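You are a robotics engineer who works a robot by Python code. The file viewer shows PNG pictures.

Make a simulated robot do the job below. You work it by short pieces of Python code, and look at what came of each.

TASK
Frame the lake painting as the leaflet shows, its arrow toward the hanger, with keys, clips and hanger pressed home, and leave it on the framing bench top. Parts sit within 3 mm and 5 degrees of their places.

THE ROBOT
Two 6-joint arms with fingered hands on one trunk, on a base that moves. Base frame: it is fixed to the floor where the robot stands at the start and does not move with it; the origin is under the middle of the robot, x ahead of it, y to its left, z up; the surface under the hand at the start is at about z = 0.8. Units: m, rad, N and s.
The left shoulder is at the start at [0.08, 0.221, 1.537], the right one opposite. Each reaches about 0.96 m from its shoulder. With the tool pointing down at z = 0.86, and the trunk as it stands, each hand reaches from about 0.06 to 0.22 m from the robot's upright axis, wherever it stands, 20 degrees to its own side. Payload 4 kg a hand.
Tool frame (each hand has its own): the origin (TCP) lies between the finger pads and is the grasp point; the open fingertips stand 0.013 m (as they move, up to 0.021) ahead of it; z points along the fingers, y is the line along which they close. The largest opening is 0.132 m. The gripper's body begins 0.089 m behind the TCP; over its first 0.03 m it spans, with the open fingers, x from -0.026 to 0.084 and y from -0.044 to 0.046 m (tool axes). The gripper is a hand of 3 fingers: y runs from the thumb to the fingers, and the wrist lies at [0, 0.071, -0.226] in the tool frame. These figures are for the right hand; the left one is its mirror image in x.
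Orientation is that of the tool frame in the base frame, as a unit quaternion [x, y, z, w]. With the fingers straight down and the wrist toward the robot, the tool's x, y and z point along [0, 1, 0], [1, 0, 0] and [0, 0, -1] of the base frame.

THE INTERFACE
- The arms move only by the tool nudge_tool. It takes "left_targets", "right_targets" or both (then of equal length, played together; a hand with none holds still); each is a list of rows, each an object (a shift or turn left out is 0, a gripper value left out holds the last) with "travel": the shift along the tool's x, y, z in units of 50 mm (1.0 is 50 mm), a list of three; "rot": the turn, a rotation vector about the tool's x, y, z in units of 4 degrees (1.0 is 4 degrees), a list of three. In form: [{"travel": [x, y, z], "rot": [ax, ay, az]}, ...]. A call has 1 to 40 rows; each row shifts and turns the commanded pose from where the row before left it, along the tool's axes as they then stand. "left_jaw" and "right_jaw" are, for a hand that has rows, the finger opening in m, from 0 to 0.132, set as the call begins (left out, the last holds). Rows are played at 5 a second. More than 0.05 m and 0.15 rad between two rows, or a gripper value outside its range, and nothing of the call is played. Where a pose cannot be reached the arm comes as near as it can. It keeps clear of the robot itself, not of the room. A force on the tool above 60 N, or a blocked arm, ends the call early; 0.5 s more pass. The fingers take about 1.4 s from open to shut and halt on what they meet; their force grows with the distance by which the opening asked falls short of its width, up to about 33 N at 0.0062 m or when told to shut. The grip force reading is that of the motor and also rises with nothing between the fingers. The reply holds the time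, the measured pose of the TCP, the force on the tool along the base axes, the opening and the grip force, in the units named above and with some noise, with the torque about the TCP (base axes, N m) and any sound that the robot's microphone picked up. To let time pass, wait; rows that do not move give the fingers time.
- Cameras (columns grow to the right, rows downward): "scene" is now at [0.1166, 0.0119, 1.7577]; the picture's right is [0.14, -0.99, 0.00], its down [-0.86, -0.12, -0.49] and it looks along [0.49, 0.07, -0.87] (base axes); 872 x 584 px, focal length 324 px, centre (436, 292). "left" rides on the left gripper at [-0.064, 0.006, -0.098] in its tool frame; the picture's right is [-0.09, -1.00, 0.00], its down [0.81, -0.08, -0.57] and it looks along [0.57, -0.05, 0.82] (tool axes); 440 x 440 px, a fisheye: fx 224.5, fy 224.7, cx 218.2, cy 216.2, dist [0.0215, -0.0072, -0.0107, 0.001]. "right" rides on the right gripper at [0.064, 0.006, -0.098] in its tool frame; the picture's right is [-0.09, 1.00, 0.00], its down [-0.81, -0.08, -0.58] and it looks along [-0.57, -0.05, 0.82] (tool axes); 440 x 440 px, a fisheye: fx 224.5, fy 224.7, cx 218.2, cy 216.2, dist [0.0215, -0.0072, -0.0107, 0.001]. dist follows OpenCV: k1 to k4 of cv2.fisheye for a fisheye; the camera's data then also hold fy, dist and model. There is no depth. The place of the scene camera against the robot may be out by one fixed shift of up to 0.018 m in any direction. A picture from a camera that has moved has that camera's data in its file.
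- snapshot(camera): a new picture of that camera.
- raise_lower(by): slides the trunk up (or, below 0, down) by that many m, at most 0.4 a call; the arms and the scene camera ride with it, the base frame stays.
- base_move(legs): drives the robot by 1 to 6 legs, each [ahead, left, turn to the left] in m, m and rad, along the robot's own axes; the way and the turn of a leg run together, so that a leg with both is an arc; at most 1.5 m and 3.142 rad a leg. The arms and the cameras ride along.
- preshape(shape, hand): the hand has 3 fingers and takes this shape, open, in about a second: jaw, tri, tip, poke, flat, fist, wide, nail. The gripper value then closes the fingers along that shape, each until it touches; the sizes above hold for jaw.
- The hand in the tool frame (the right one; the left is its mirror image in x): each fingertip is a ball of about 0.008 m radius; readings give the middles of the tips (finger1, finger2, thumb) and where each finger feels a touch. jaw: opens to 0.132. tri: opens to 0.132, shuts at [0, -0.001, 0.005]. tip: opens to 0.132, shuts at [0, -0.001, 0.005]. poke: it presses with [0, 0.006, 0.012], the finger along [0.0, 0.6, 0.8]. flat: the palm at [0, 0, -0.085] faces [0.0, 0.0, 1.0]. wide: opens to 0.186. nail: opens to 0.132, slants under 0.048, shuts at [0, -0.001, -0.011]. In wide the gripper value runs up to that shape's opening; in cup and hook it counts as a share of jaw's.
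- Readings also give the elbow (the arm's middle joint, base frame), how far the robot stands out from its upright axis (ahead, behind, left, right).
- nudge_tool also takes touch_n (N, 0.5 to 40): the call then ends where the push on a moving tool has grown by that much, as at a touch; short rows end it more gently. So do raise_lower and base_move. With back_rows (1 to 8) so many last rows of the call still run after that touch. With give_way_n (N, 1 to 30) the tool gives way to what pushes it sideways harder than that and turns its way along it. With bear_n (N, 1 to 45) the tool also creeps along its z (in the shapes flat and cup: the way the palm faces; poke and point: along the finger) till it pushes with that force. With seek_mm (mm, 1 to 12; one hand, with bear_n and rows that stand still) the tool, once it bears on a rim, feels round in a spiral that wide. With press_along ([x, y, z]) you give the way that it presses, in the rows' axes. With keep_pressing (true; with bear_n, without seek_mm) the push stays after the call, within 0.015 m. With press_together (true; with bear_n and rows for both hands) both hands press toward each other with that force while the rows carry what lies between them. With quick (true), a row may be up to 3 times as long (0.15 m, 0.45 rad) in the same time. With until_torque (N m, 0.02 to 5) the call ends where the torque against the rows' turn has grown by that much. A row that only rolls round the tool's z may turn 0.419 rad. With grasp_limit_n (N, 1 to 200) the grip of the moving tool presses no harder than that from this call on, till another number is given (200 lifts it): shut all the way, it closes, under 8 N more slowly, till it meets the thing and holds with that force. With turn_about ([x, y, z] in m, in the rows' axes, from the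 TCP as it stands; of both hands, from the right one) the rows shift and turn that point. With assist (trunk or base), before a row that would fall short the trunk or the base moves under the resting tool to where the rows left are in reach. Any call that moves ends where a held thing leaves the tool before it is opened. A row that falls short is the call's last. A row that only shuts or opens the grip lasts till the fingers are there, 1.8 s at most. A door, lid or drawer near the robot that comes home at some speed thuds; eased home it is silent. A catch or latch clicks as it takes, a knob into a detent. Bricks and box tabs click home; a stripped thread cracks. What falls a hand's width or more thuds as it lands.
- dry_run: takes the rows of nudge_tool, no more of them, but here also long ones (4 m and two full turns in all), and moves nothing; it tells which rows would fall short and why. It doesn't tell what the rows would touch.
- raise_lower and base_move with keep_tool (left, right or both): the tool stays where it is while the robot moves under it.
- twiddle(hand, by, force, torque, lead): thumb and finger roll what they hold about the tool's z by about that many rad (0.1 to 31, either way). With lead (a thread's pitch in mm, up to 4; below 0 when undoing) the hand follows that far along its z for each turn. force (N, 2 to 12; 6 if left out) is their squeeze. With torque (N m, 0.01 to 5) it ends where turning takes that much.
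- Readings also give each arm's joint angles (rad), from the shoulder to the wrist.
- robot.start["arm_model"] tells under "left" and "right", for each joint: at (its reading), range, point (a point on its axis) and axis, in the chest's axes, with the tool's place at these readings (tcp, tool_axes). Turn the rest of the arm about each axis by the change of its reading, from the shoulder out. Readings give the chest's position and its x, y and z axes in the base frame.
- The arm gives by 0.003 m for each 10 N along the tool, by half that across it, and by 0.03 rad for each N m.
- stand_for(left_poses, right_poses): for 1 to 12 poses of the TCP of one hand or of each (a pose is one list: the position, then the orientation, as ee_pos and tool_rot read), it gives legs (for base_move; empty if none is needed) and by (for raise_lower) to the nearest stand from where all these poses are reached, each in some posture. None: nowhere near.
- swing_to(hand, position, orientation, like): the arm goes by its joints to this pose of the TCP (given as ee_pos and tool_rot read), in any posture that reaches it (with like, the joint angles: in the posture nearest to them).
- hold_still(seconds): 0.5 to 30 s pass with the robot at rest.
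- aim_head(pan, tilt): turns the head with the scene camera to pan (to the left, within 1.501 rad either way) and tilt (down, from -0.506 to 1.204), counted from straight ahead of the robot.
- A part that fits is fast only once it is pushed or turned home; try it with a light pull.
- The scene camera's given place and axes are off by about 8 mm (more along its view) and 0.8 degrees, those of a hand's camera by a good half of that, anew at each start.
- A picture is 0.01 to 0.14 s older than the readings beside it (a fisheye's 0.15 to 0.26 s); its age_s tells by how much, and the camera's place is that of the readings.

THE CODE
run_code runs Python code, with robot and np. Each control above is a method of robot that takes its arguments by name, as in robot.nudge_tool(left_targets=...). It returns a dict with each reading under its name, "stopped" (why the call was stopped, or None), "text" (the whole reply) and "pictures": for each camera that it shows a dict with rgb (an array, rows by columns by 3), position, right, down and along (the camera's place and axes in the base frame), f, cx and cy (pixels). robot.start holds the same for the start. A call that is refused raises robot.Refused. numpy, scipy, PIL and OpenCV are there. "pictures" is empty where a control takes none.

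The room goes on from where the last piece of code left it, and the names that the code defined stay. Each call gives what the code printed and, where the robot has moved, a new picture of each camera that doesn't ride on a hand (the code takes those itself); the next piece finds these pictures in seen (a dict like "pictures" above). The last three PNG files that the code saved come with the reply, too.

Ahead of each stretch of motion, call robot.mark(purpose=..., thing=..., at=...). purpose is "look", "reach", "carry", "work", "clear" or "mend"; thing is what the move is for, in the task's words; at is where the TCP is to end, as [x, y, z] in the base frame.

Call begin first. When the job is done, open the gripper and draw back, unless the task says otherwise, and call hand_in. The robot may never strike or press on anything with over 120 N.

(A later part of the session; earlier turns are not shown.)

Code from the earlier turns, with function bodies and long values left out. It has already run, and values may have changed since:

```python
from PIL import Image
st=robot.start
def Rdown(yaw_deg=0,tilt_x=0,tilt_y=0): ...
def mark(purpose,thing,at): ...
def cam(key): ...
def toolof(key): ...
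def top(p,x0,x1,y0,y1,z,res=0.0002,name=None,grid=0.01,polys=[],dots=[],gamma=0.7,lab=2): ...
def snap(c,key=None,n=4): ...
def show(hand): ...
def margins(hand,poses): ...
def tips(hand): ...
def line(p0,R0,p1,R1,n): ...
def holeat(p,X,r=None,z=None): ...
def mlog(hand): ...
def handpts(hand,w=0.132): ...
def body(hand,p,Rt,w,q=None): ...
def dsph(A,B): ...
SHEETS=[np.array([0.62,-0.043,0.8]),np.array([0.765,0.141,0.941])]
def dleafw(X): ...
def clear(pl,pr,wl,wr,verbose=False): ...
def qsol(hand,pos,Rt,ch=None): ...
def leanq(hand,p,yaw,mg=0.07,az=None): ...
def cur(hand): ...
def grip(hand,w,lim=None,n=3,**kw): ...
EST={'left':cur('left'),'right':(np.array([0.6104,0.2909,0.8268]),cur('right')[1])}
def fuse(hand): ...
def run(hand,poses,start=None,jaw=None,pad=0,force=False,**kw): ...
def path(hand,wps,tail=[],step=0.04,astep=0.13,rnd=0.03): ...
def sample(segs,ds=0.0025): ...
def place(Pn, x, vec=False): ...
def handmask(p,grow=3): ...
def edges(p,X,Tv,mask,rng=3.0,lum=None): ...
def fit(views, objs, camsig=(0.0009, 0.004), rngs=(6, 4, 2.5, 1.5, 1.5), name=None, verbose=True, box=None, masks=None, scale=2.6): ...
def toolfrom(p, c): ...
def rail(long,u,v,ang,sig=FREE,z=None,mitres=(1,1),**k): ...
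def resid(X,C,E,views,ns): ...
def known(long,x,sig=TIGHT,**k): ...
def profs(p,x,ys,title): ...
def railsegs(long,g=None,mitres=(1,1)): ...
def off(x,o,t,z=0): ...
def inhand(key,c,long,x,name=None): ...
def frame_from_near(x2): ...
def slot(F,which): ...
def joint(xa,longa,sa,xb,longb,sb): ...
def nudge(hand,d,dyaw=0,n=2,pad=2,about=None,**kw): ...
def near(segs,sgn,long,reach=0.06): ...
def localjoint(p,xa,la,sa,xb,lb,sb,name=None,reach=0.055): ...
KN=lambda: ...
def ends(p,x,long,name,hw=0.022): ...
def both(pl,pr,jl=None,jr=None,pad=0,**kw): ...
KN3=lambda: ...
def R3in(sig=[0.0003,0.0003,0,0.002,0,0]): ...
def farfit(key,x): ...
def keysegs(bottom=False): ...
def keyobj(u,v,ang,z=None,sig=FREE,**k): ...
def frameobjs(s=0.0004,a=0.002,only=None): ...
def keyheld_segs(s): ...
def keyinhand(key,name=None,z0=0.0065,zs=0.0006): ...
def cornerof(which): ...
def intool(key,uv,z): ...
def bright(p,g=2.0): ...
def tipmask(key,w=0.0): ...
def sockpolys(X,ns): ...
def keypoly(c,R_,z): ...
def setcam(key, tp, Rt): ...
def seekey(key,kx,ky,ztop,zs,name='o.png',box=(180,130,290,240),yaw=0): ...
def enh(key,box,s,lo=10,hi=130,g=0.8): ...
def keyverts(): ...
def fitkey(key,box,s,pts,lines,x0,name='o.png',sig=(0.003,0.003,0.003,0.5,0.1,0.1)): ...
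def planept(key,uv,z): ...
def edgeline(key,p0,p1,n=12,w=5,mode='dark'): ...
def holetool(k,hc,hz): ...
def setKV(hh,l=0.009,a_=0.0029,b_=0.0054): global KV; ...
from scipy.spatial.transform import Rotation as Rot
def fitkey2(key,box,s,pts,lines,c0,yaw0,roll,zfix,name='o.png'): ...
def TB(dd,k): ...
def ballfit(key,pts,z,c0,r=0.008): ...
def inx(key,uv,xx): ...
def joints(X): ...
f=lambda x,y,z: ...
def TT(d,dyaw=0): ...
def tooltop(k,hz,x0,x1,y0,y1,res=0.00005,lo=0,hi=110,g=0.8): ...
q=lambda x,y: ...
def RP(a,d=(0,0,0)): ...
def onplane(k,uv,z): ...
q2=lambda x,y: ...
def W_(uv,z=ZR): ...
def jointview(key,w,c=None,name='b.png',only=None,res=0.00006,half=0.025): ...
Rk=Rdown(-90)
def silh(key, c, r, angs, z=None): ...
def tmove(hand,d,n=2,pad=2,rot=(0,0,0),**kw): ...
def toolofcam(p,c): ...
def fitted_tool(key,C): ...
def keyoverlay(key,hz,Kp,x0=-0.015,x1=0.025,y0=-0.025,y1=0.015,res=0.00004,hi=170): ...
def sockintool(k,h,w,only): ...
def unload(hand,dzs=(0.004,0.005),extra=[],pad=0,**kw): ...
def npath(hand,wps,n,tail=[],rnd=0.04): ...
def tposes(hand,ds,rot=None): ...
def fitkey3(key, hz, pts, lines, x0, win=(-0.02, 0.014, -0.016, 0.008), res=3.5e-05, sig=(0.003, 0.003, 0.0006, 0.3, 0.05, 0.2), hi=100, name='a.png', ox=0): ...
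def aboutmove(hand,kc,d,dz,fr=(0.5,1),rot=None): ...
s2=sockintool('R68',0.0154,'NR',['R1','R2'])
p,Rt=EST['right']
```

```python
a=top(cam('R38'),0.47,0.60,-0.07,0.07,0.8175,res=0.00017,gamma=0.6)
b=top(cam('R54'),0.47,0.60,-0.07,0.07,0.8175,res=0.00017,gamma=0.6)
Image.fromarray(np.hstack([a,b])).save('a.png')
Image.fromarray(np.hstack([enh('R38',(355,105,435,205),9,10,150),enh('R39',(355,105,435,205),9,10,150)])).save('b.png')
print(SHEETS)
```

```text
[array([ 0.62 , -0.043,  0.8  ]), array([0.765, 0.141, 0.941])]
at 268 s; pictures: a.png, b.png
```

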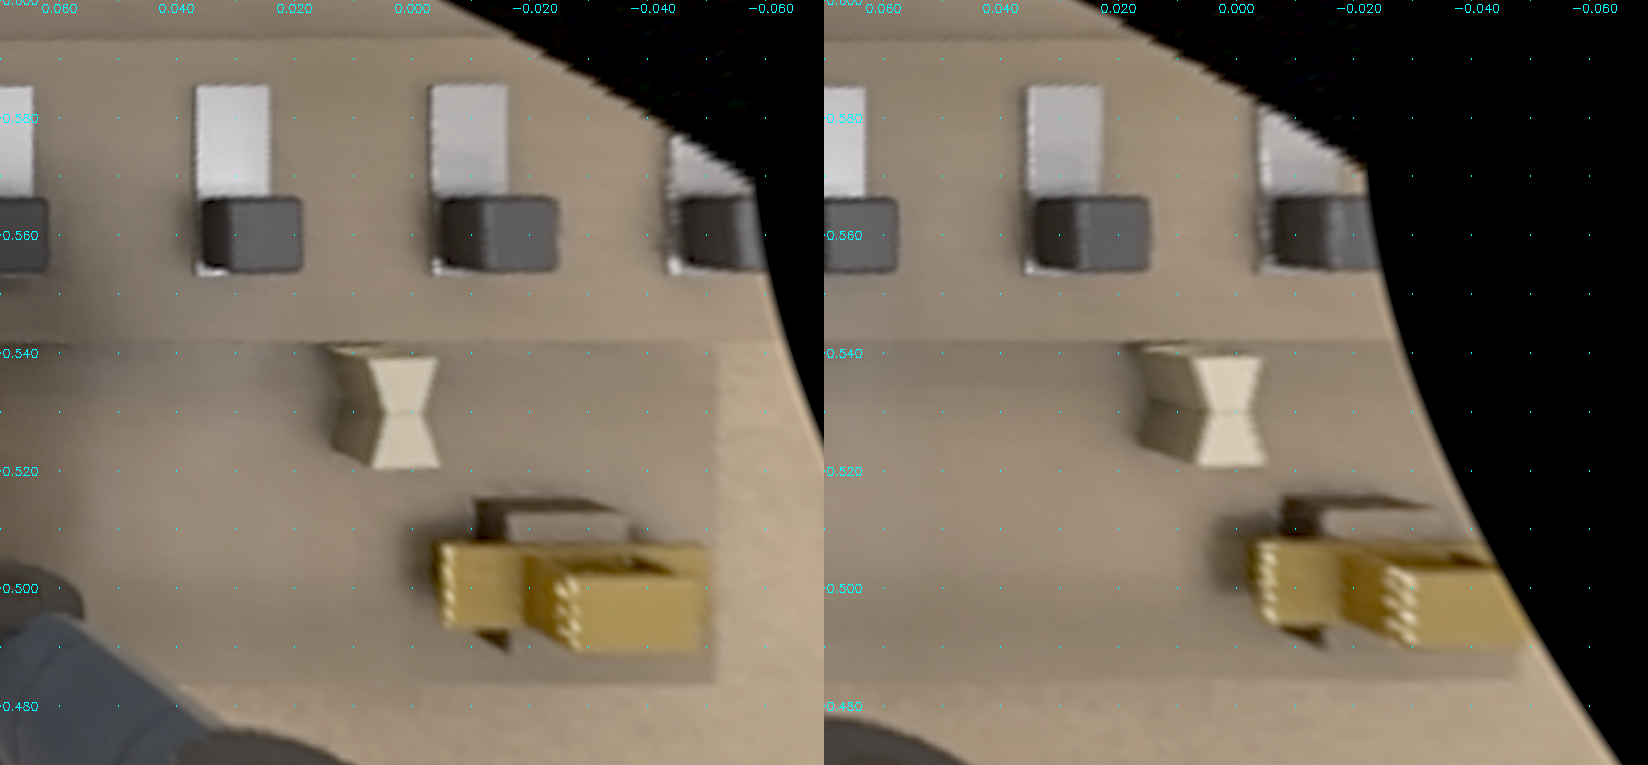

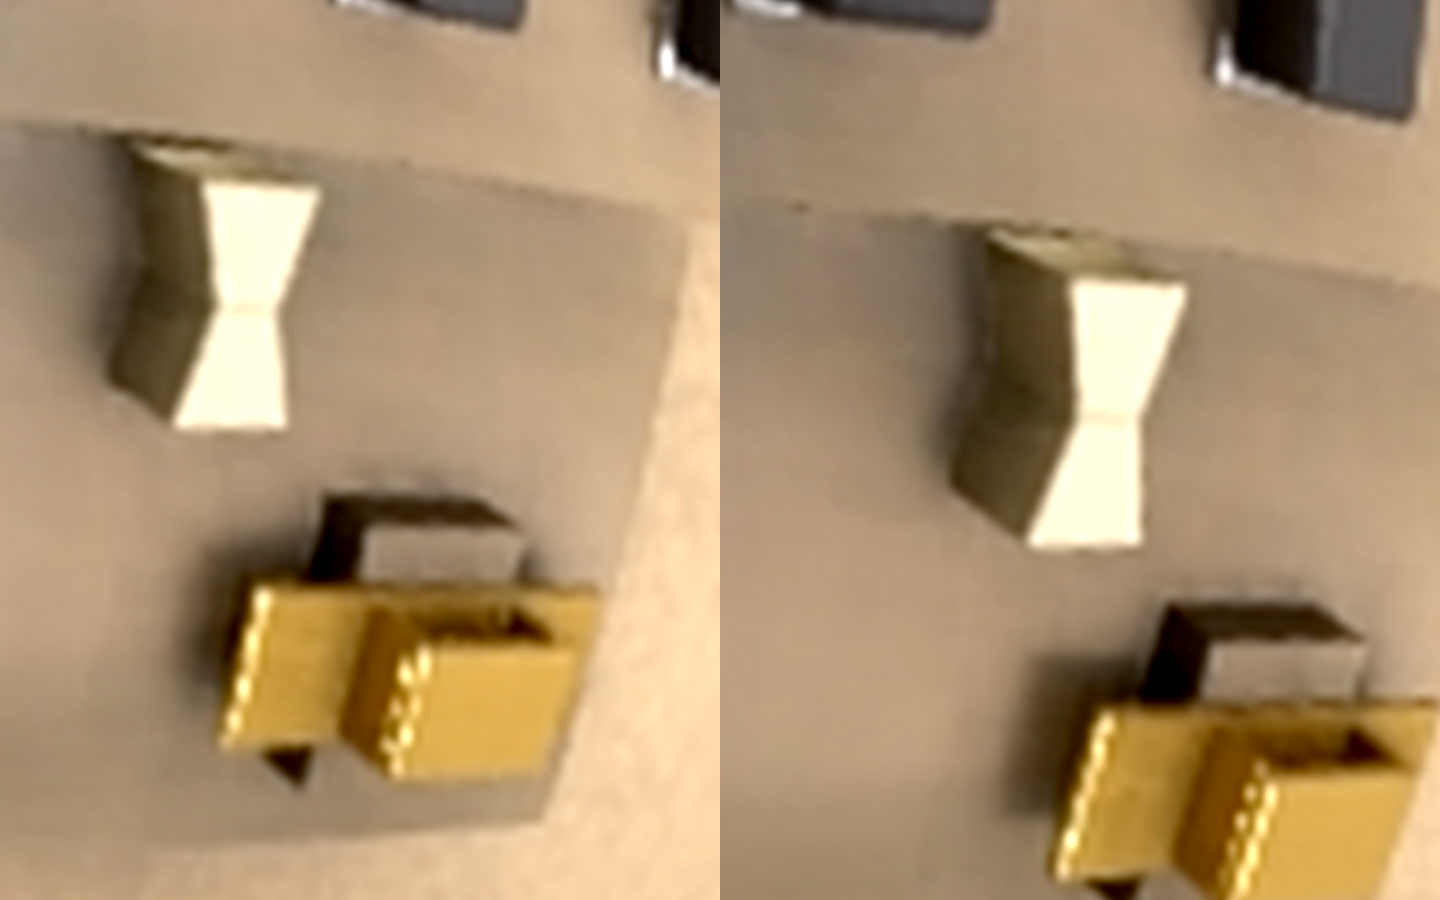

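```python
p,Rt=EST['right']; give=0.0112
mark('clear','bow-tie key',p+[0,0,0.02])
EST['right']=(p+Rt@[0,0,give],Rt)
r=run('right',[(p+Rt@[0,0,give-0.005],Rt),(p+Rt@[0,0,0.001],Rt),(p+Rt@[0,0,-0.008],Rt),(p+[0,-0.003,0.024],Rt)],pad=0)
EST['right']=fuse('right')
Rd=Rdown(-90,0,8)
if (Rd@[0.012,0,0])[2]>0: Rd=Rdown(-90,0,-8)
b1=np.array([0.0113,0.0577,0.0045])
pd=np.array([0.533,0.000,0.8175+0.0077+0.010])-Rd@b1
pr=npath('right',[(np.array([0.495,0.13,0.875]),Rdown(-110)),(pd+[0,0,0.012],Rd)],9,tail=[(pd,Rd,2)])
p,Rt=EST['left']; pl=line(p,Rt,p+[0.0003,0.0026,0],Rt,4); pl+=[pl[-1]]*5
o=clear(pl,pr,0.028,0.10,verbose=True); print(margins('left',pl),margins('right',pr))
if o[0]>0.015 and o[2]>0.008 and o[3]>0.02:
    mark('reach','bow-tie key',pd-[0,0,0.01])
    r=both(pl,pr,jr=0.10,pad=3)
    snap('right','R72',10); snap('left','L79',10)
    Image.fromarray(cam('R72')['rgb']).resize((880,880),Image.LANCZOS).save('a.png')
    XL,CL,JL=jointview('L79','NL',name='b.png')
    Image.fromarray(top(cam('R72'),0.47,0.58,-0.05,0.06,0.8175,res=0.00012,gamma=0.6)).save('c.png')
```

```text
t 269.7 stopped None rows 4 margin 0.237
right pos [0.485  0.1912 0.8633] yaw -130.83 z [-0.0265  0.0291 -0.9992] F [ 0.1 -0.2  0.6] T [ 0.    0.   -0.01] w 0.0128 g 0.1 q [-0.58 -0.29  1.84  0.26 -0.9   2.79]
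   fused [0.4854 0.1903 0.8629] err mm [ 0.1 -0.4  2. ] deg [-0.37  0.98 -0.08]
[0.491 0.345 0.827] [0.488 0.173 0.866] [0.066 0.196 0.061 0.201 0.813 0.853]
[0.491 0.346 0.827] [0.491 0.155 0.87 ] [0.076 0.197 0.056 0.183 0.813 0.856]
[0.491 0.346 0.827] [0.494 0.138 0.872] [0.089 0.197 0.052 0.165 0.813 0.859]
[0.492 0.347 0.827] [0.5   0.119 0.871] [0.106 0.198 0.042 0.14  0.813 0.858]
[0.492 0.347 0.827] [0.507 0.099 0.866] [0.125 0.198 0.026 0.108 0.813 0.852]
[0.492 0.347 0.827] [0.515 0.078 0.859] [0.145 0.198 0.01  0.076 0.813 0.845]
[0.492 0.347 0.827] [0.522 0.058 0.853] [ 0.166  0.198 -0.005  0.045  0.813  0.839]
[0.492 0.347 0.827] [0.522 0.058 0.847] [ 0.167  0.198 -0.006  0.043  0.813  0.833]
[0.492 0.347 0.827] [0.522 0.058 0.841] [ 0.168  0.198 -0.006  0.041  0.813  0.827]
clear: arms 0.066 sheetsL 0.196 sheetsR -0.006 leaflet 0.041 lowL 0.813 lowR 0.827
(0.398, 0.03) (0.366, 0.22)
at 270 s; pictures: scene
```

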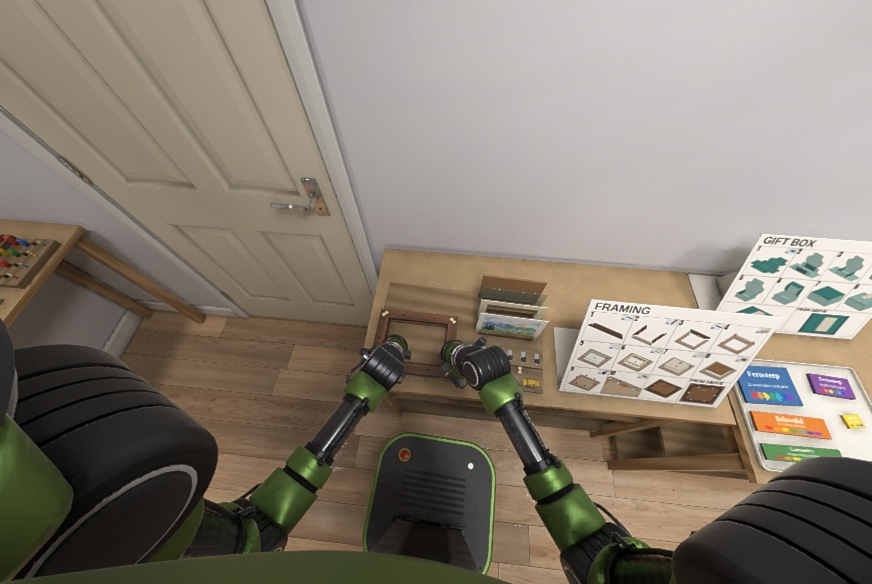

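```python
Rd=Rdown(-90,0,5)
if (Rd@[0.012,0,0])[2]>0: Rd=Rdown(-90,0,-5)
pd=np.array([0.532,0.000,0.8175+0.0077+0.010])-Rd@b1
pr=npath('right',[(np.array([0.495,0.13,0.872]),Rdown(-110)),(pd+[0,0,0.012],Rd)],9,tail=[(pd,Rd,2)])
o=clear(pl,pr,0.028,0.10); print(margins('left',pl),margins('right',pr))
if o[0]>0.015 and o[2]>-0.001 and o[3]>0.02:
    mark('reach','bow-tie key',pd-[0,0,0.01])
    r=both(pl,pr,jr=0.10,pad=3)
    snap('right','R72',10); snap('left','L79',10)
    Image.fromarray(cam('R72')['rgb']).resize((880,880),Image.LANCZOS).save('a.png')
    XL,CL,JL=jointview('L79','NL',name='b.png')
    Image.fromarray(top(cam('R72'),0.47,0.58,-0.05,0.06,0.8175,res=0.00012,gamma=0.6)).save('c.png')
```

```text
clear: arms 0.066 sheetsL 0.196 sheetsR -0.000 leaflet 0.049 lowL 0.813 lowR 0.827
(0.398, 0.03) (0.405, 0.22)
t 272.3 stopped None
  | left_touch: [[-0.0115, 0.0143, 0.0054], [0.0106, 0.0133, 0.0046], [0.0002, -0.014, 0.0031]]
left pos [0.4904 0.3447 0.8258] yaw -178.98 z [ 0.0016  0.0042 -1.    ] F [ 0.6 -0.4  0.8] T [-0.02  0.01  0.  ] w 0.0269 g 4.2 q [-0.38 -0.42  1.83 -0.36 -0.78 -2.57]
   fused [0.4908 0.3454 0.8263] err mm [-0.7 -1.7 -0.3] deg [-0.01 -0.04 -0.03]
right pos [0.5203 0.0576 0.8404] yaw -89.95 z [-0.0839  0.0028 -0.9965] F [ 0.3 -1.   0.3] T [-0.03 -0.02  0.02] w 0.0978 g 0.1 q [-0.02 -0.15  1.66  0.7  -1.58  1.6 ]
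   fused [0.5198 0.0568 0.8402] err mm [-1.4 -0.9 -0.5] deg [ 0.1  -0.18  0.03]
 cam L79 d mm [ 0.16 -0.18 -2.96] deg [-0.4   0.18  0.07]
  R2 [0.4924 0.3108 0.8238] yaw 180.86  n 185 mad 0.29
  R3 [0.5693 0.4178 0.8238] yaw 90.59  n 104 mad 0.18
NL {'c': array([0.4911, 0.4155, 0.8238]), 'd': array([-1.3 ,  1.43]), 'gap': 0.11, 'slide': -1.93, 'ang': -0.27, 'm': array([ 0.7161, -0.698 ,  0.    ])}
at 272 s; pictures: scene, a.png, b.png, c.png
```

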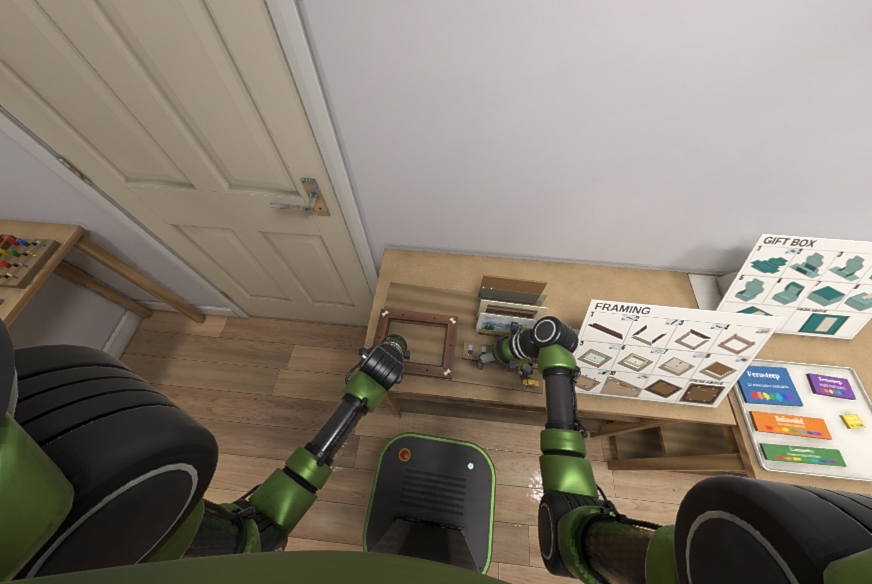

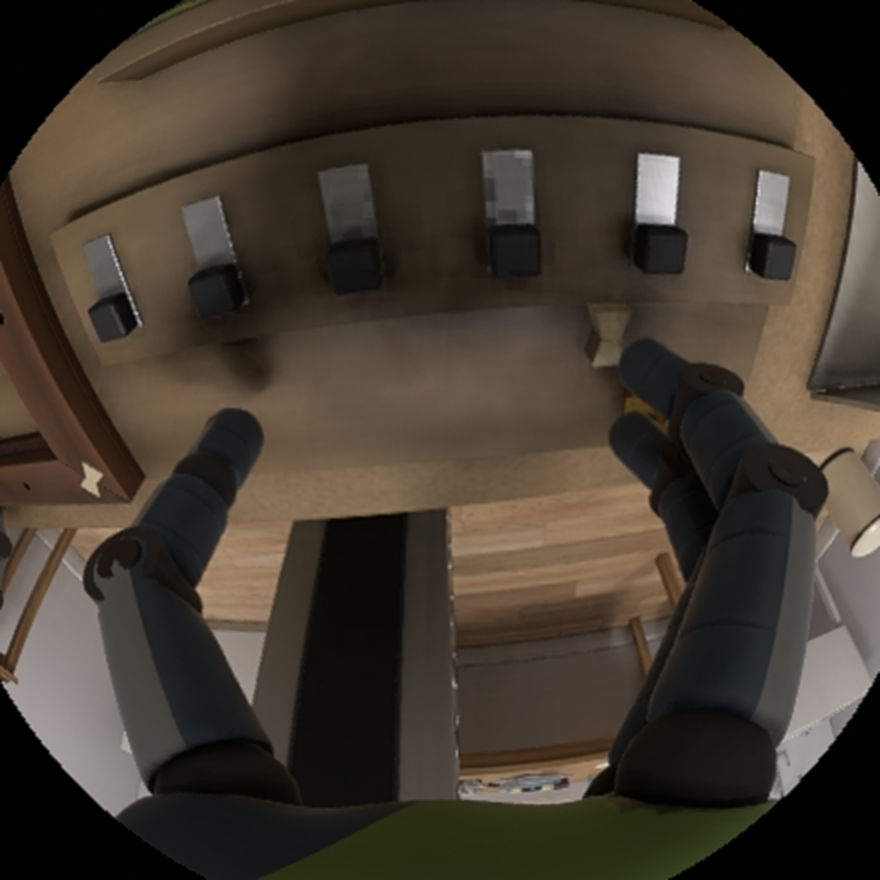

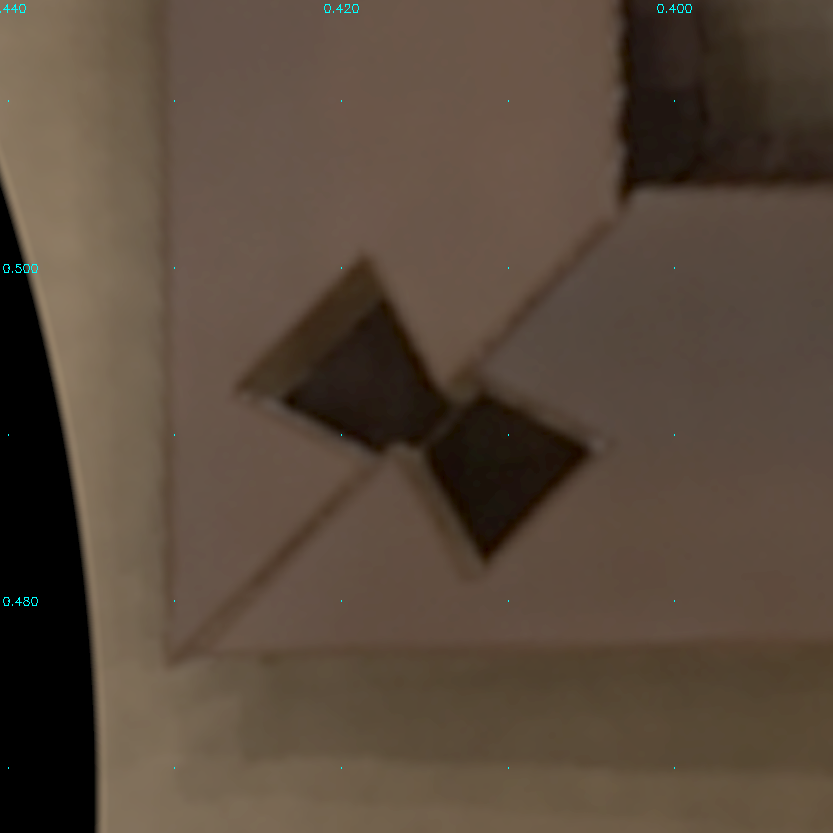

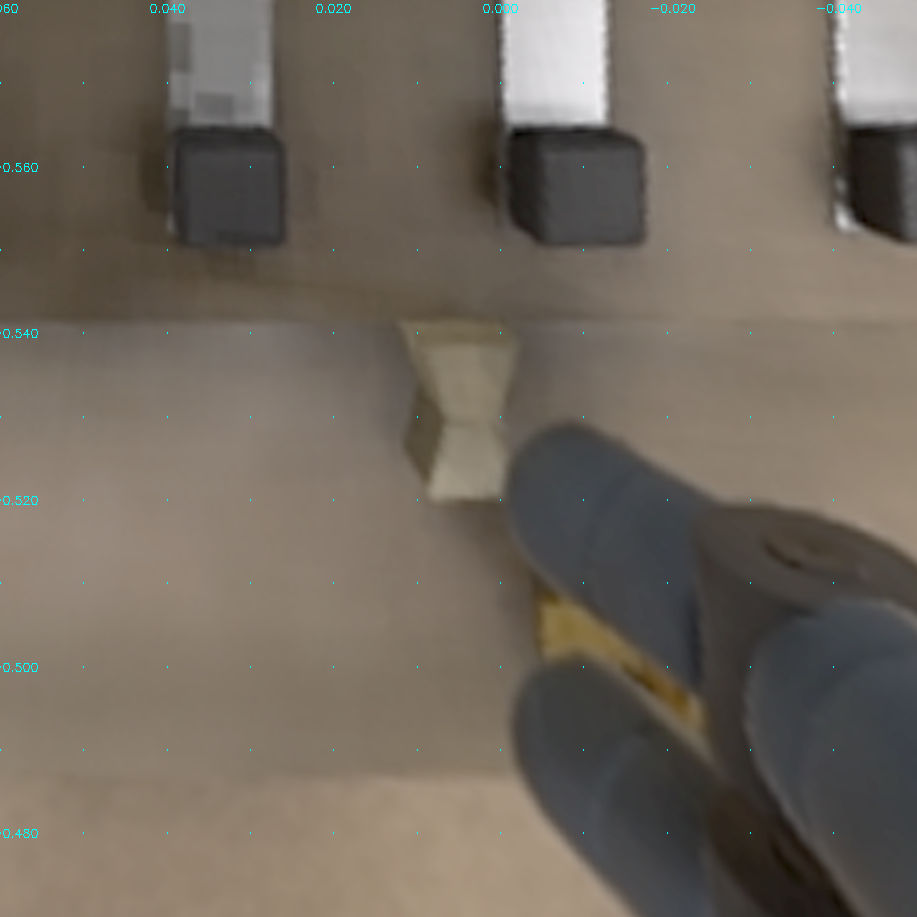

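```python
tp,Rt=toolof('R72'); T=tips('right')
pts=silh('R72',T[0],0.0077,list(range(130,280,15))); bf=ballfit('R72',pts,T[0][2],T[0][:2],r=0.0077); print(T[0],bf)
b1=np.r_[bf[0]*1e-3,T[0][2]]; B=tp+Rt@b1; print('ball',B)
dlt=np.array([0.5293+0.003,0.0033-0.001,0.8175+0.0077+0.0012])-B; print(dlt*1e3)
p,Rt=EST['right']; pr=[(p+dlt*[1,1,f],Rt) for f in (0.5,0.85,1)]
p,Rt=EST['left']; pl=line(p,Rt,p+[-0.0009,0.0014,0],Rot.from_euler('z',0.35,degrees=True).as_matrix()@Rt,2); pl+=[pl[-1]]
r=both(pl,pr,pad=3,touch_n=2)
snap('right','R73',8); snap('left','L80',10)
XL,CL,JL=jointview('L80','NL',name='b.png')
Image.fromarray(top(cam('R73'),0.49,0.55,-0.03,0.03,0.8175,res=0.00008,gamma=0.6)).save('c.png')
```

```text
[0.0121 0.0568 0.0051] (array([10.8, 57.5]), array([-0.19, -0.04, -0.09,  0.09,  0.15,  0.21,  0.04, -0.24, -0.07, -0.07]))
ball [ 0.5296 -0.0016  0.834 ]
[ 2.7095  3.8744 -7.5941]
t 273.8 stopped None
  | left_touch: [[-0.0118, 0.0134, 0.0052], [0.0104, 0.0142, 0.0052], [0.0, -0.0131, 0.0028]]
  | right_touch: [[0.0143, 0.0619, 0.0126], -, -]
left pos [0.4908 0.3469 0.8252] yaw -178.98 z [ 0.0016  0.0042 -1.    ] F [ 0.6 -0.8 -0.3] T [-0.03 -0.02 -0.02] w 0.0269 g 4.6 q [-0.37 -0.42  1.83 -0.36 -0.78 -2.58]
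   fused [0.4908 0.3472 0.8256] err mm [ 0.7 -0.1 -0.8] deg [ 0.01 -0.01 -0.31]
right pos [0.5241 0.0623 0.8337] yaw -89.94 z [-0.0841  0.0008 -0.9965] F [0.4 0.1 1.9] T [-0.07 -0.05  0.01] w 0.0993 g 0.1 q [-0.03 -0.14  1.62  0.7  -1.55  1.59]
   fused [0.5235 0.0615 0.8331] err mm [0.6 0.5 0.4] deg [-0.05 -0.03 -0.03]
 cam L80 d mm [ 0.09 -0.68 -2.13] deg [-0.39  0.13  0.06]
  R2 [0.4923 0.3117 0.8238] yaw 181.16  n 181 mad 0.32
  R3 [0.5696 0.4178 0.8238] yaw 90.37  n 104 mad 0.14
NL {'c': array([0.4909, 0.416 , 0.8238]), 'd': array([-0.34,  0.82]), 'gap': 0.35, 'slide': -0.81, 'ang': -0.79, 'm': array([ 0.7165, -0.6975,  0.    ])}
at 274 s; pictures: scene, b.png, c.png
```

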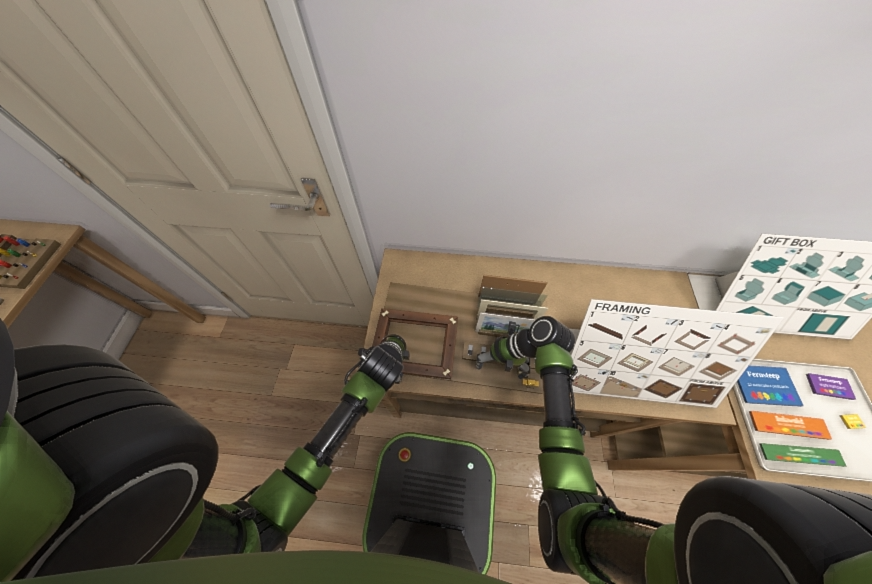

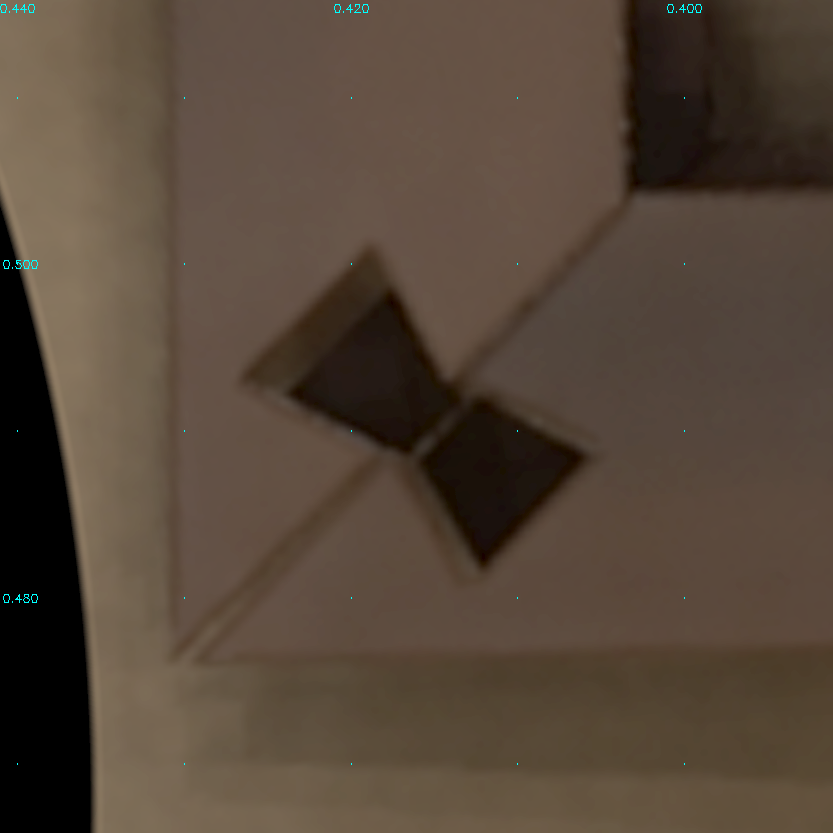

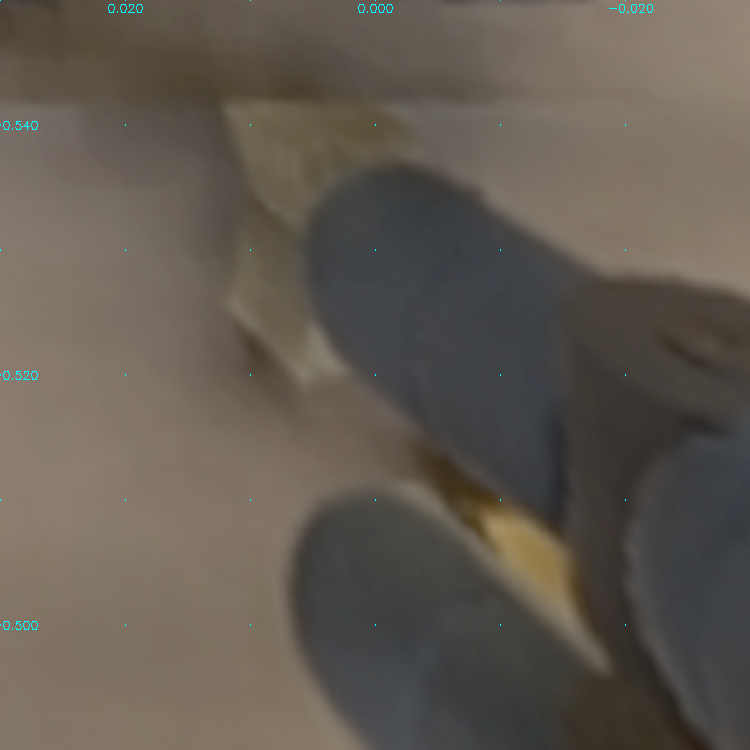

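```python
mark('mend','bow-tie key',EST['right'][0]+[0,0.016,0])
r=nudge('right',(0,0,5),n=1,pad=0)
Rd2=Rdown(-90,0,3)
if (Rd2@[0.012,0,0])[2]>0: Rd2=Rdown(-90,0,-3)
Rd2=Rot.from_euler('x',3,degrees=True).as_matrix()@Rd2; print('thumb rise',(Rd2@[0,-0.148,0])[2])
b2=np.array([0.0110,0.0735,0.0053])
p,Rt=EST['right']; B=p+Rt@b1; Bt=np.array([B[0]-0.0005,B[1],0.8175+0.0077+0.005]); 
pr=line(p,Rt,Bt-Rd2@b2,Rd2,3)
p,Rt=EST['left']; pl=line(p,Rt,p+[-0.0002,0.0008,0],Rt,1)*3
r=both(pl,pr,jr=0.13,pad=3)
snap('right','R74',8); snap('left','L81',10)
XL,CL,JL=jointview('L81','NL',name='b.png')
tp,Rt=toolof('R74'); T=tips('right')
pts=silh('R74',T[0],0.0077,list(range(130,280,15))); bf=ballfit('R74',pts,T[0][2],T[0][:2],r=0.0077); print(T[0],bf)
b2=np.r_[bf[0]*1e-3,T[0][2]]; B=tp+Rt@b2; print('ball',B)
Image.fromarray(top(cam('R74'),0.49,0.55,-0.03,0.03,0.8175,res=0.00008,gamma=0.6,dots=[np.array([[B[0],B[1]]])])).save('c.png')
```

```text
t 274.6 stopped None rows 1 margin 0.448
right pos [0.523  0.0624 0.8378] yaw -90.17 z [-0.0862 -0.0009 -0.9963] F [-0.9 -0.3  0. ] T [0.05 0.02 0.01] w 0.0987 g 0.1 q [-0.03 -0.14  1.64  0.7  -1.56  1.6 ]
   fused [0.5226 0.0611 0.8374] err mm [-0.7 -0.1 -0.6] deg [-0.06  0.11 -0.18]
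thumb rise 0.007745721523955686
t 275.9 stopped None
  | left_touch: [[-0.0125, 0.014, 0.0043], [0.0109, 0.0142, 0.0053], [0.0002, -0.0132, 0.0025]]
left pos [0.489  0.3475 0.8261] yaw -178.98 z [ 0.0016  0.0042 -1.    ] F [ 0.2 -0.2 -0.6] T [-0.03  0.01  0.01] w 0.0263 g 4.3 q [-0.37 -0.42  1.83 -0.36 -0.78 -2.58]
   fused [0.4896 0.3483 0.8259] err mm [-0.8  0.3  0.1] deg [ 0.04  0.03 -0.02]
right pos [0.5217 0.0776 0.8397] yaw -90.03 z [-0.0571  0.0513 -0.9971] F [-0.6  0.3 -0.6] T [ 0.04 -0.03  0.02] w 0.1297 g 0.1 q [-0.04 -0.16  1.65  0.75 -1.53  1.59]
   fused [0.5214 0.0766 0.8395] err mm [-0.8 -0.3 -0.4] deg [-0.06  0.26 -0.01]
 cam L81 d mm [ 0.18 -1.35 -1.58] deg [-0.47  0.05  0.08]
  R2 [0.492  0.3126 0.8238] yaw 181.28  n 183 mad 0.33
  R3 [0.5697 0.4182 0.8238] yaw 90.15  n 106 mad 0.12
NL {'c': array([0.4907, 0.4168, 0.8238]), 'd': array([0.21, 0.59]), 'gap': 0.57, 'slide': -0.26, 'ang': -1.12, 'm': array([ 0.7159, -0.6982,  0.    ])}
[0.0122 0.0726 0.0052] (array([10.8, 73. ]), array([ 0.27, -0.18, -0.13, -0.01,  0.24, -0.14,  0.  ,  0.05, -0.21,  0.23]))
ball [0.5317 0.003  0.8297]
at 276 s; pictures: scene, b.png, c.png
```

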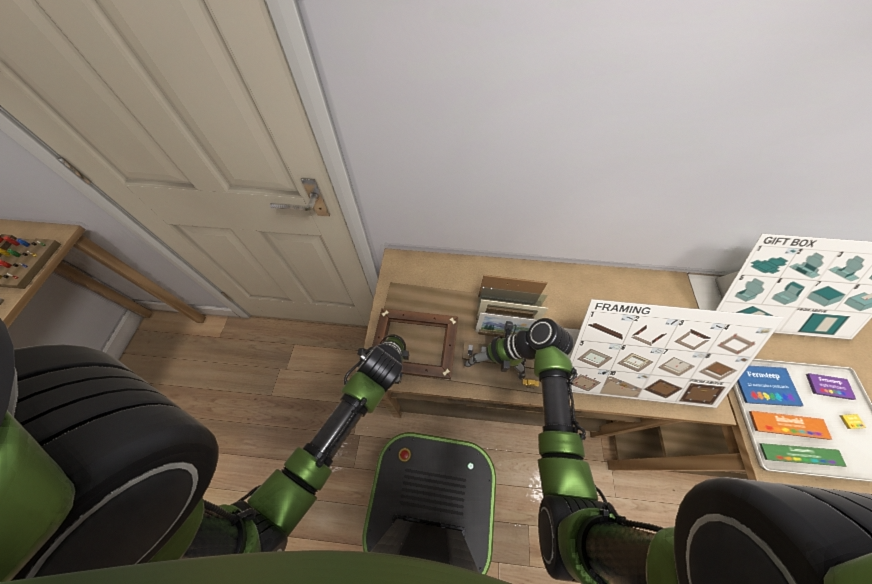

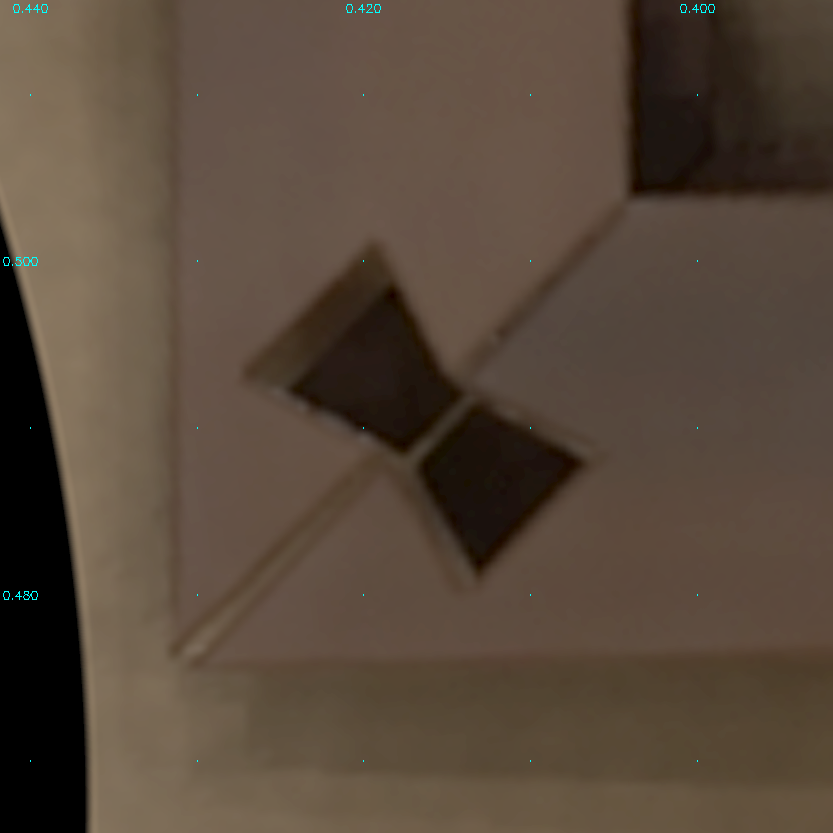

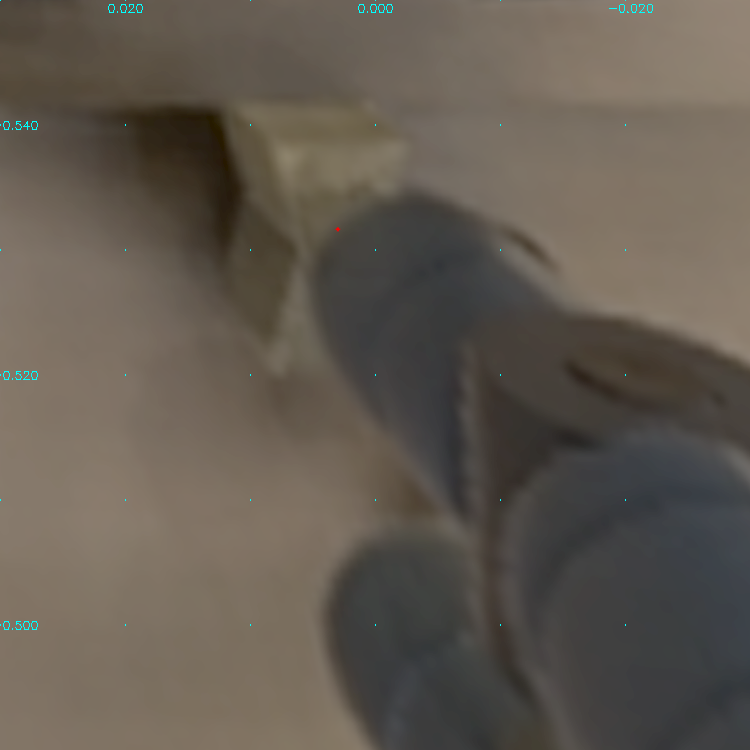

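```python
mark('work','bow-tie key',EST['right'][0]+[-0.036,0.03,-0.005])
r=nudge('right',(0.3,-1.0,-4.8),n=2,pad=2)
print(st['right_mean force'])
p,Rt=EST['right']
r=run('right',[(p,Rt),(p,Rt),(p+[-0.003,0.0005,0],Rt),(p+[-0.009,0.004,0],Rt)],bear_n=1.5,keep_pressing=True,press_along=[float(x) for x in Rt.T@[0,0,-1]])
snap('right','R75',6)
Image.fromarray(top(cam('R75'),0.49,0.55,-0.03,0.03,0.8175,res=0.00008,gamma=0.6)).save('c.png')
```

```text
t 277.0 stopped None rows 4 margin 0.485
  | right_touch: [[0.0121, 0.0747, 0.012], -, -]
right pos [0.5231 0.076  0.8345] yaw -90.02 z [-0.0553  0.0472 -0.9974] F [-0.2  0.6  2.4] T [-0.11 -0.03 -0.01] w 0.1297 g 0.1 q [-0.04 -0.15  1.63  0.75 -1.52  1.58]
   fused [0.5231 0.0759 0.8338] err mm [ 1.1  0.2 -1. ] deg [-0.17 -0.06 -0.  ]
[0.01, 0.06, 1.73]
t 278.3 stopped None rows 4 margin 0.491
  | right_touch: [[0.0123, 0.0743, 0.0122], -, -]
right pos [0.5135 0.08   0.833 ] yaw -90.04 z [-0.057   0.0533 -0.997 ] F [ 1.3 -0.7  0.4] T [-0.07 -0.02  0.03] w 0.1291 g 0.0 q [-0.06 -0.18  1.66  0.75 -1.51  1.58]
   fused [0.5133 0.0801 0.8335] err mm [ 0.3  0.4 -1.3] deg [0.23 0.03 0.01]
at 278 s; pictures: scene, c.png
```

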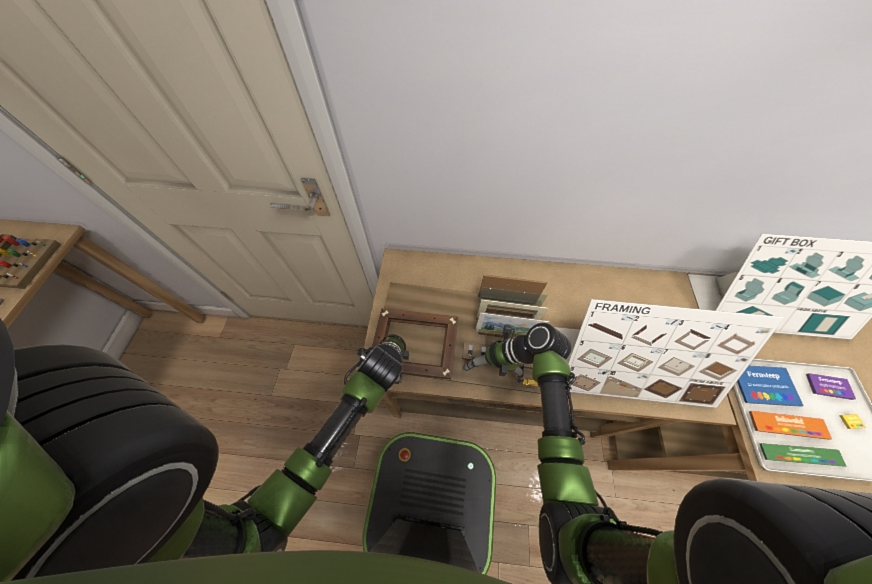

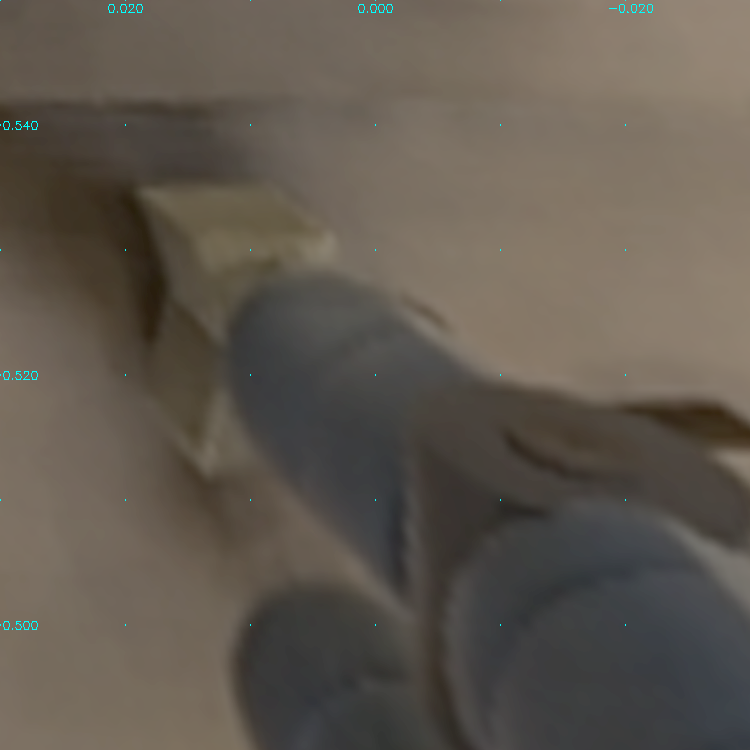

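```python
p,Rt=EST['right']
poses=line(p,Rt,p+[-0.025,0.028,0],Rt,5)+[(p+[-0.0246,0.0276,0],Rt)]
r=run('right',poses,bear_n=1.5,keep_pressing=True,press_along=[float(x) for x in Rt.T@[0,0,-1]])
snap('right','R76',6)
Image.fromarray(top(cam('R76'),0.47,0.53,0.0,0.06,0.8175,res=0.00008,gamma=0.6)).save('c.png')
```

```text
t 279.8 stopped None rows 6 margin 0.516
  | right_touch: [[0.0125, 0.074, 0.0124], -, -]
right pos [0.4865 0.1084 0.8353] yaw -89.91 z [-0.0554  0.0471 -0.9974] F [-0.4 -0.2  1.5] T [-0.12 -0.01  0.  ] w 0.1297 g 0.1 q [-0.16 -0.23  1.7   0.75 -1.44  1.66]
   fused [0.4874 0.1074 0.8348] err mm [-1.3 -0.3  1.3] deg [-0.29 -0.04  0.06]
at 280 s; pictures: scene, c.png
```

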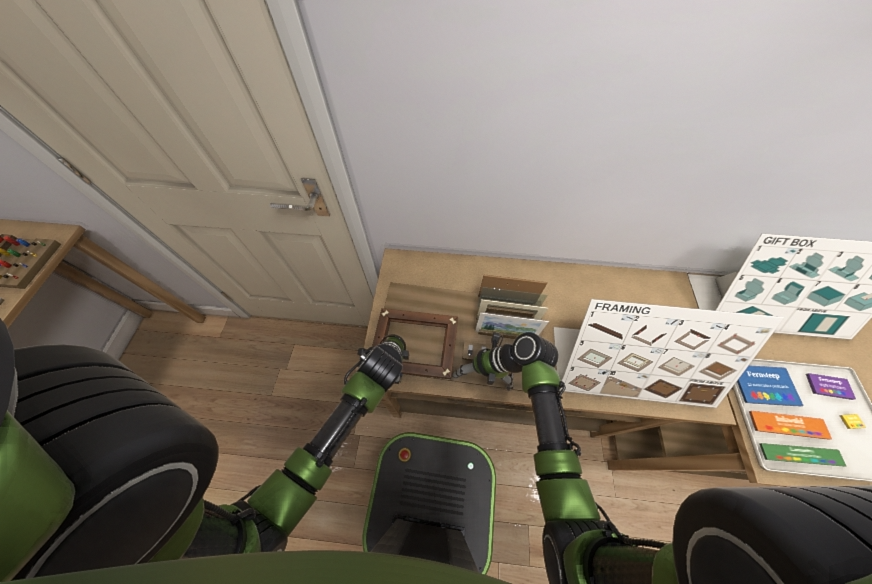

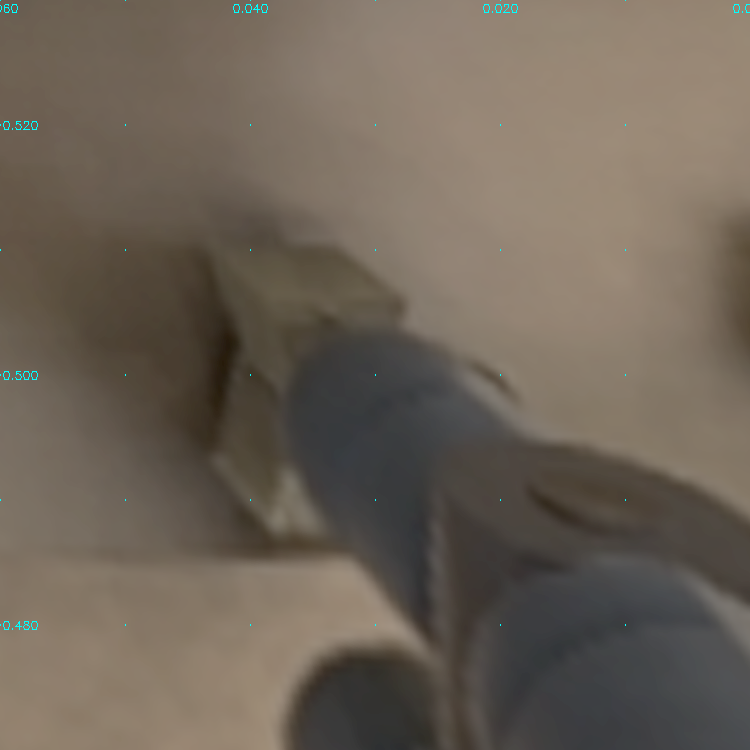

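```python
mark('reach','bow-tie key',[0.4965,0.031,0.823])
r=nudge('right',(0,0,12),n=2,pad=0)
p,Rt=EST['right']; tgt=np.array([0.4968,0.0312,0.842])
poses=line(p,Rt,np.array([0.494,0.05,0.856]),Rk,3)+[(tgt+[0,0.003,0.010],Rk),(tgt+[0,0,0.004],Rk),(tgt,Rk)]
r=run('right',poses,jaw=0.016,pad=3)
snap('right','R77',10); T=tips('right')
for nm,c,angs in (('f1',T[0],range(120,270,15)),('f2',T[1],range(130,270,15)),('th',T[2],range(-75,35,15))):
    pts=silh('R77',c,0.0077,list(angs)); print(nm,c*1e3,ballfit('R77',pts,[0.005,0.005,0.004][('f1','f2','th').index(nm)],c[:2],r=0.0077)[0])
hz=(EST['right'][0][2]+st['right_ee_pos'][2])/2-0.8175; print(hz)
Image.fromarray(tooltop('R77',hz,-0.02,0.02,-0.02,0.02,res=0.00005,hi=140)).save('b.png')
Image.fromarray(cam('R77')['rgb']).resize((880,880),Image.LANCZOS).save('a.png')
```

```text
t 280.8 stopped None rows 2 margin 0.548
right pos [0.4898 0.1071 0.846 ] yaw -90.03 z [-0.0571  0.0513 -0.9971] F [-0.4  1.1  0.3] T [-0.03  0.    0.01] w 0.1299 g 0.0 q [-0.16 -0.24  1.74  0.75 -1.46  1.67]
   fused [0.4889 0.1071 0.845 ] err mm [ 1.5 -0.3 -1.9] deg [ 0.25  0.05 -0.09]
t 283.1 stopped None rows 9 margin 0.429
right pos [0.498  0.0308 0.8412] yaw -89.83 z [ 0.004  -0.0002 -1.    ] F [-0.4  0.1 -0.3] T [0.02 0.01 0.01] w 0.0187 g 0.1 q [ 0.07 -0.26  1.76  0.7  -1.56  1.46]
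   fused [0.498  0.0309 0.8407] err mm [ 1.2 -0.3 -1.3] deg [ 0.01 -0.25  0.1 ]
f1 [12.  17.1  4.8] [11.1 17.7]
f2 [-11.9  15.6   5.5] [-12.4  16. ]
th [  0.2 -17.4   3.9] [ -0.3 -18.2]
0.023767191779071495
at 283 s; pictures: scene, b.png, a.png
```

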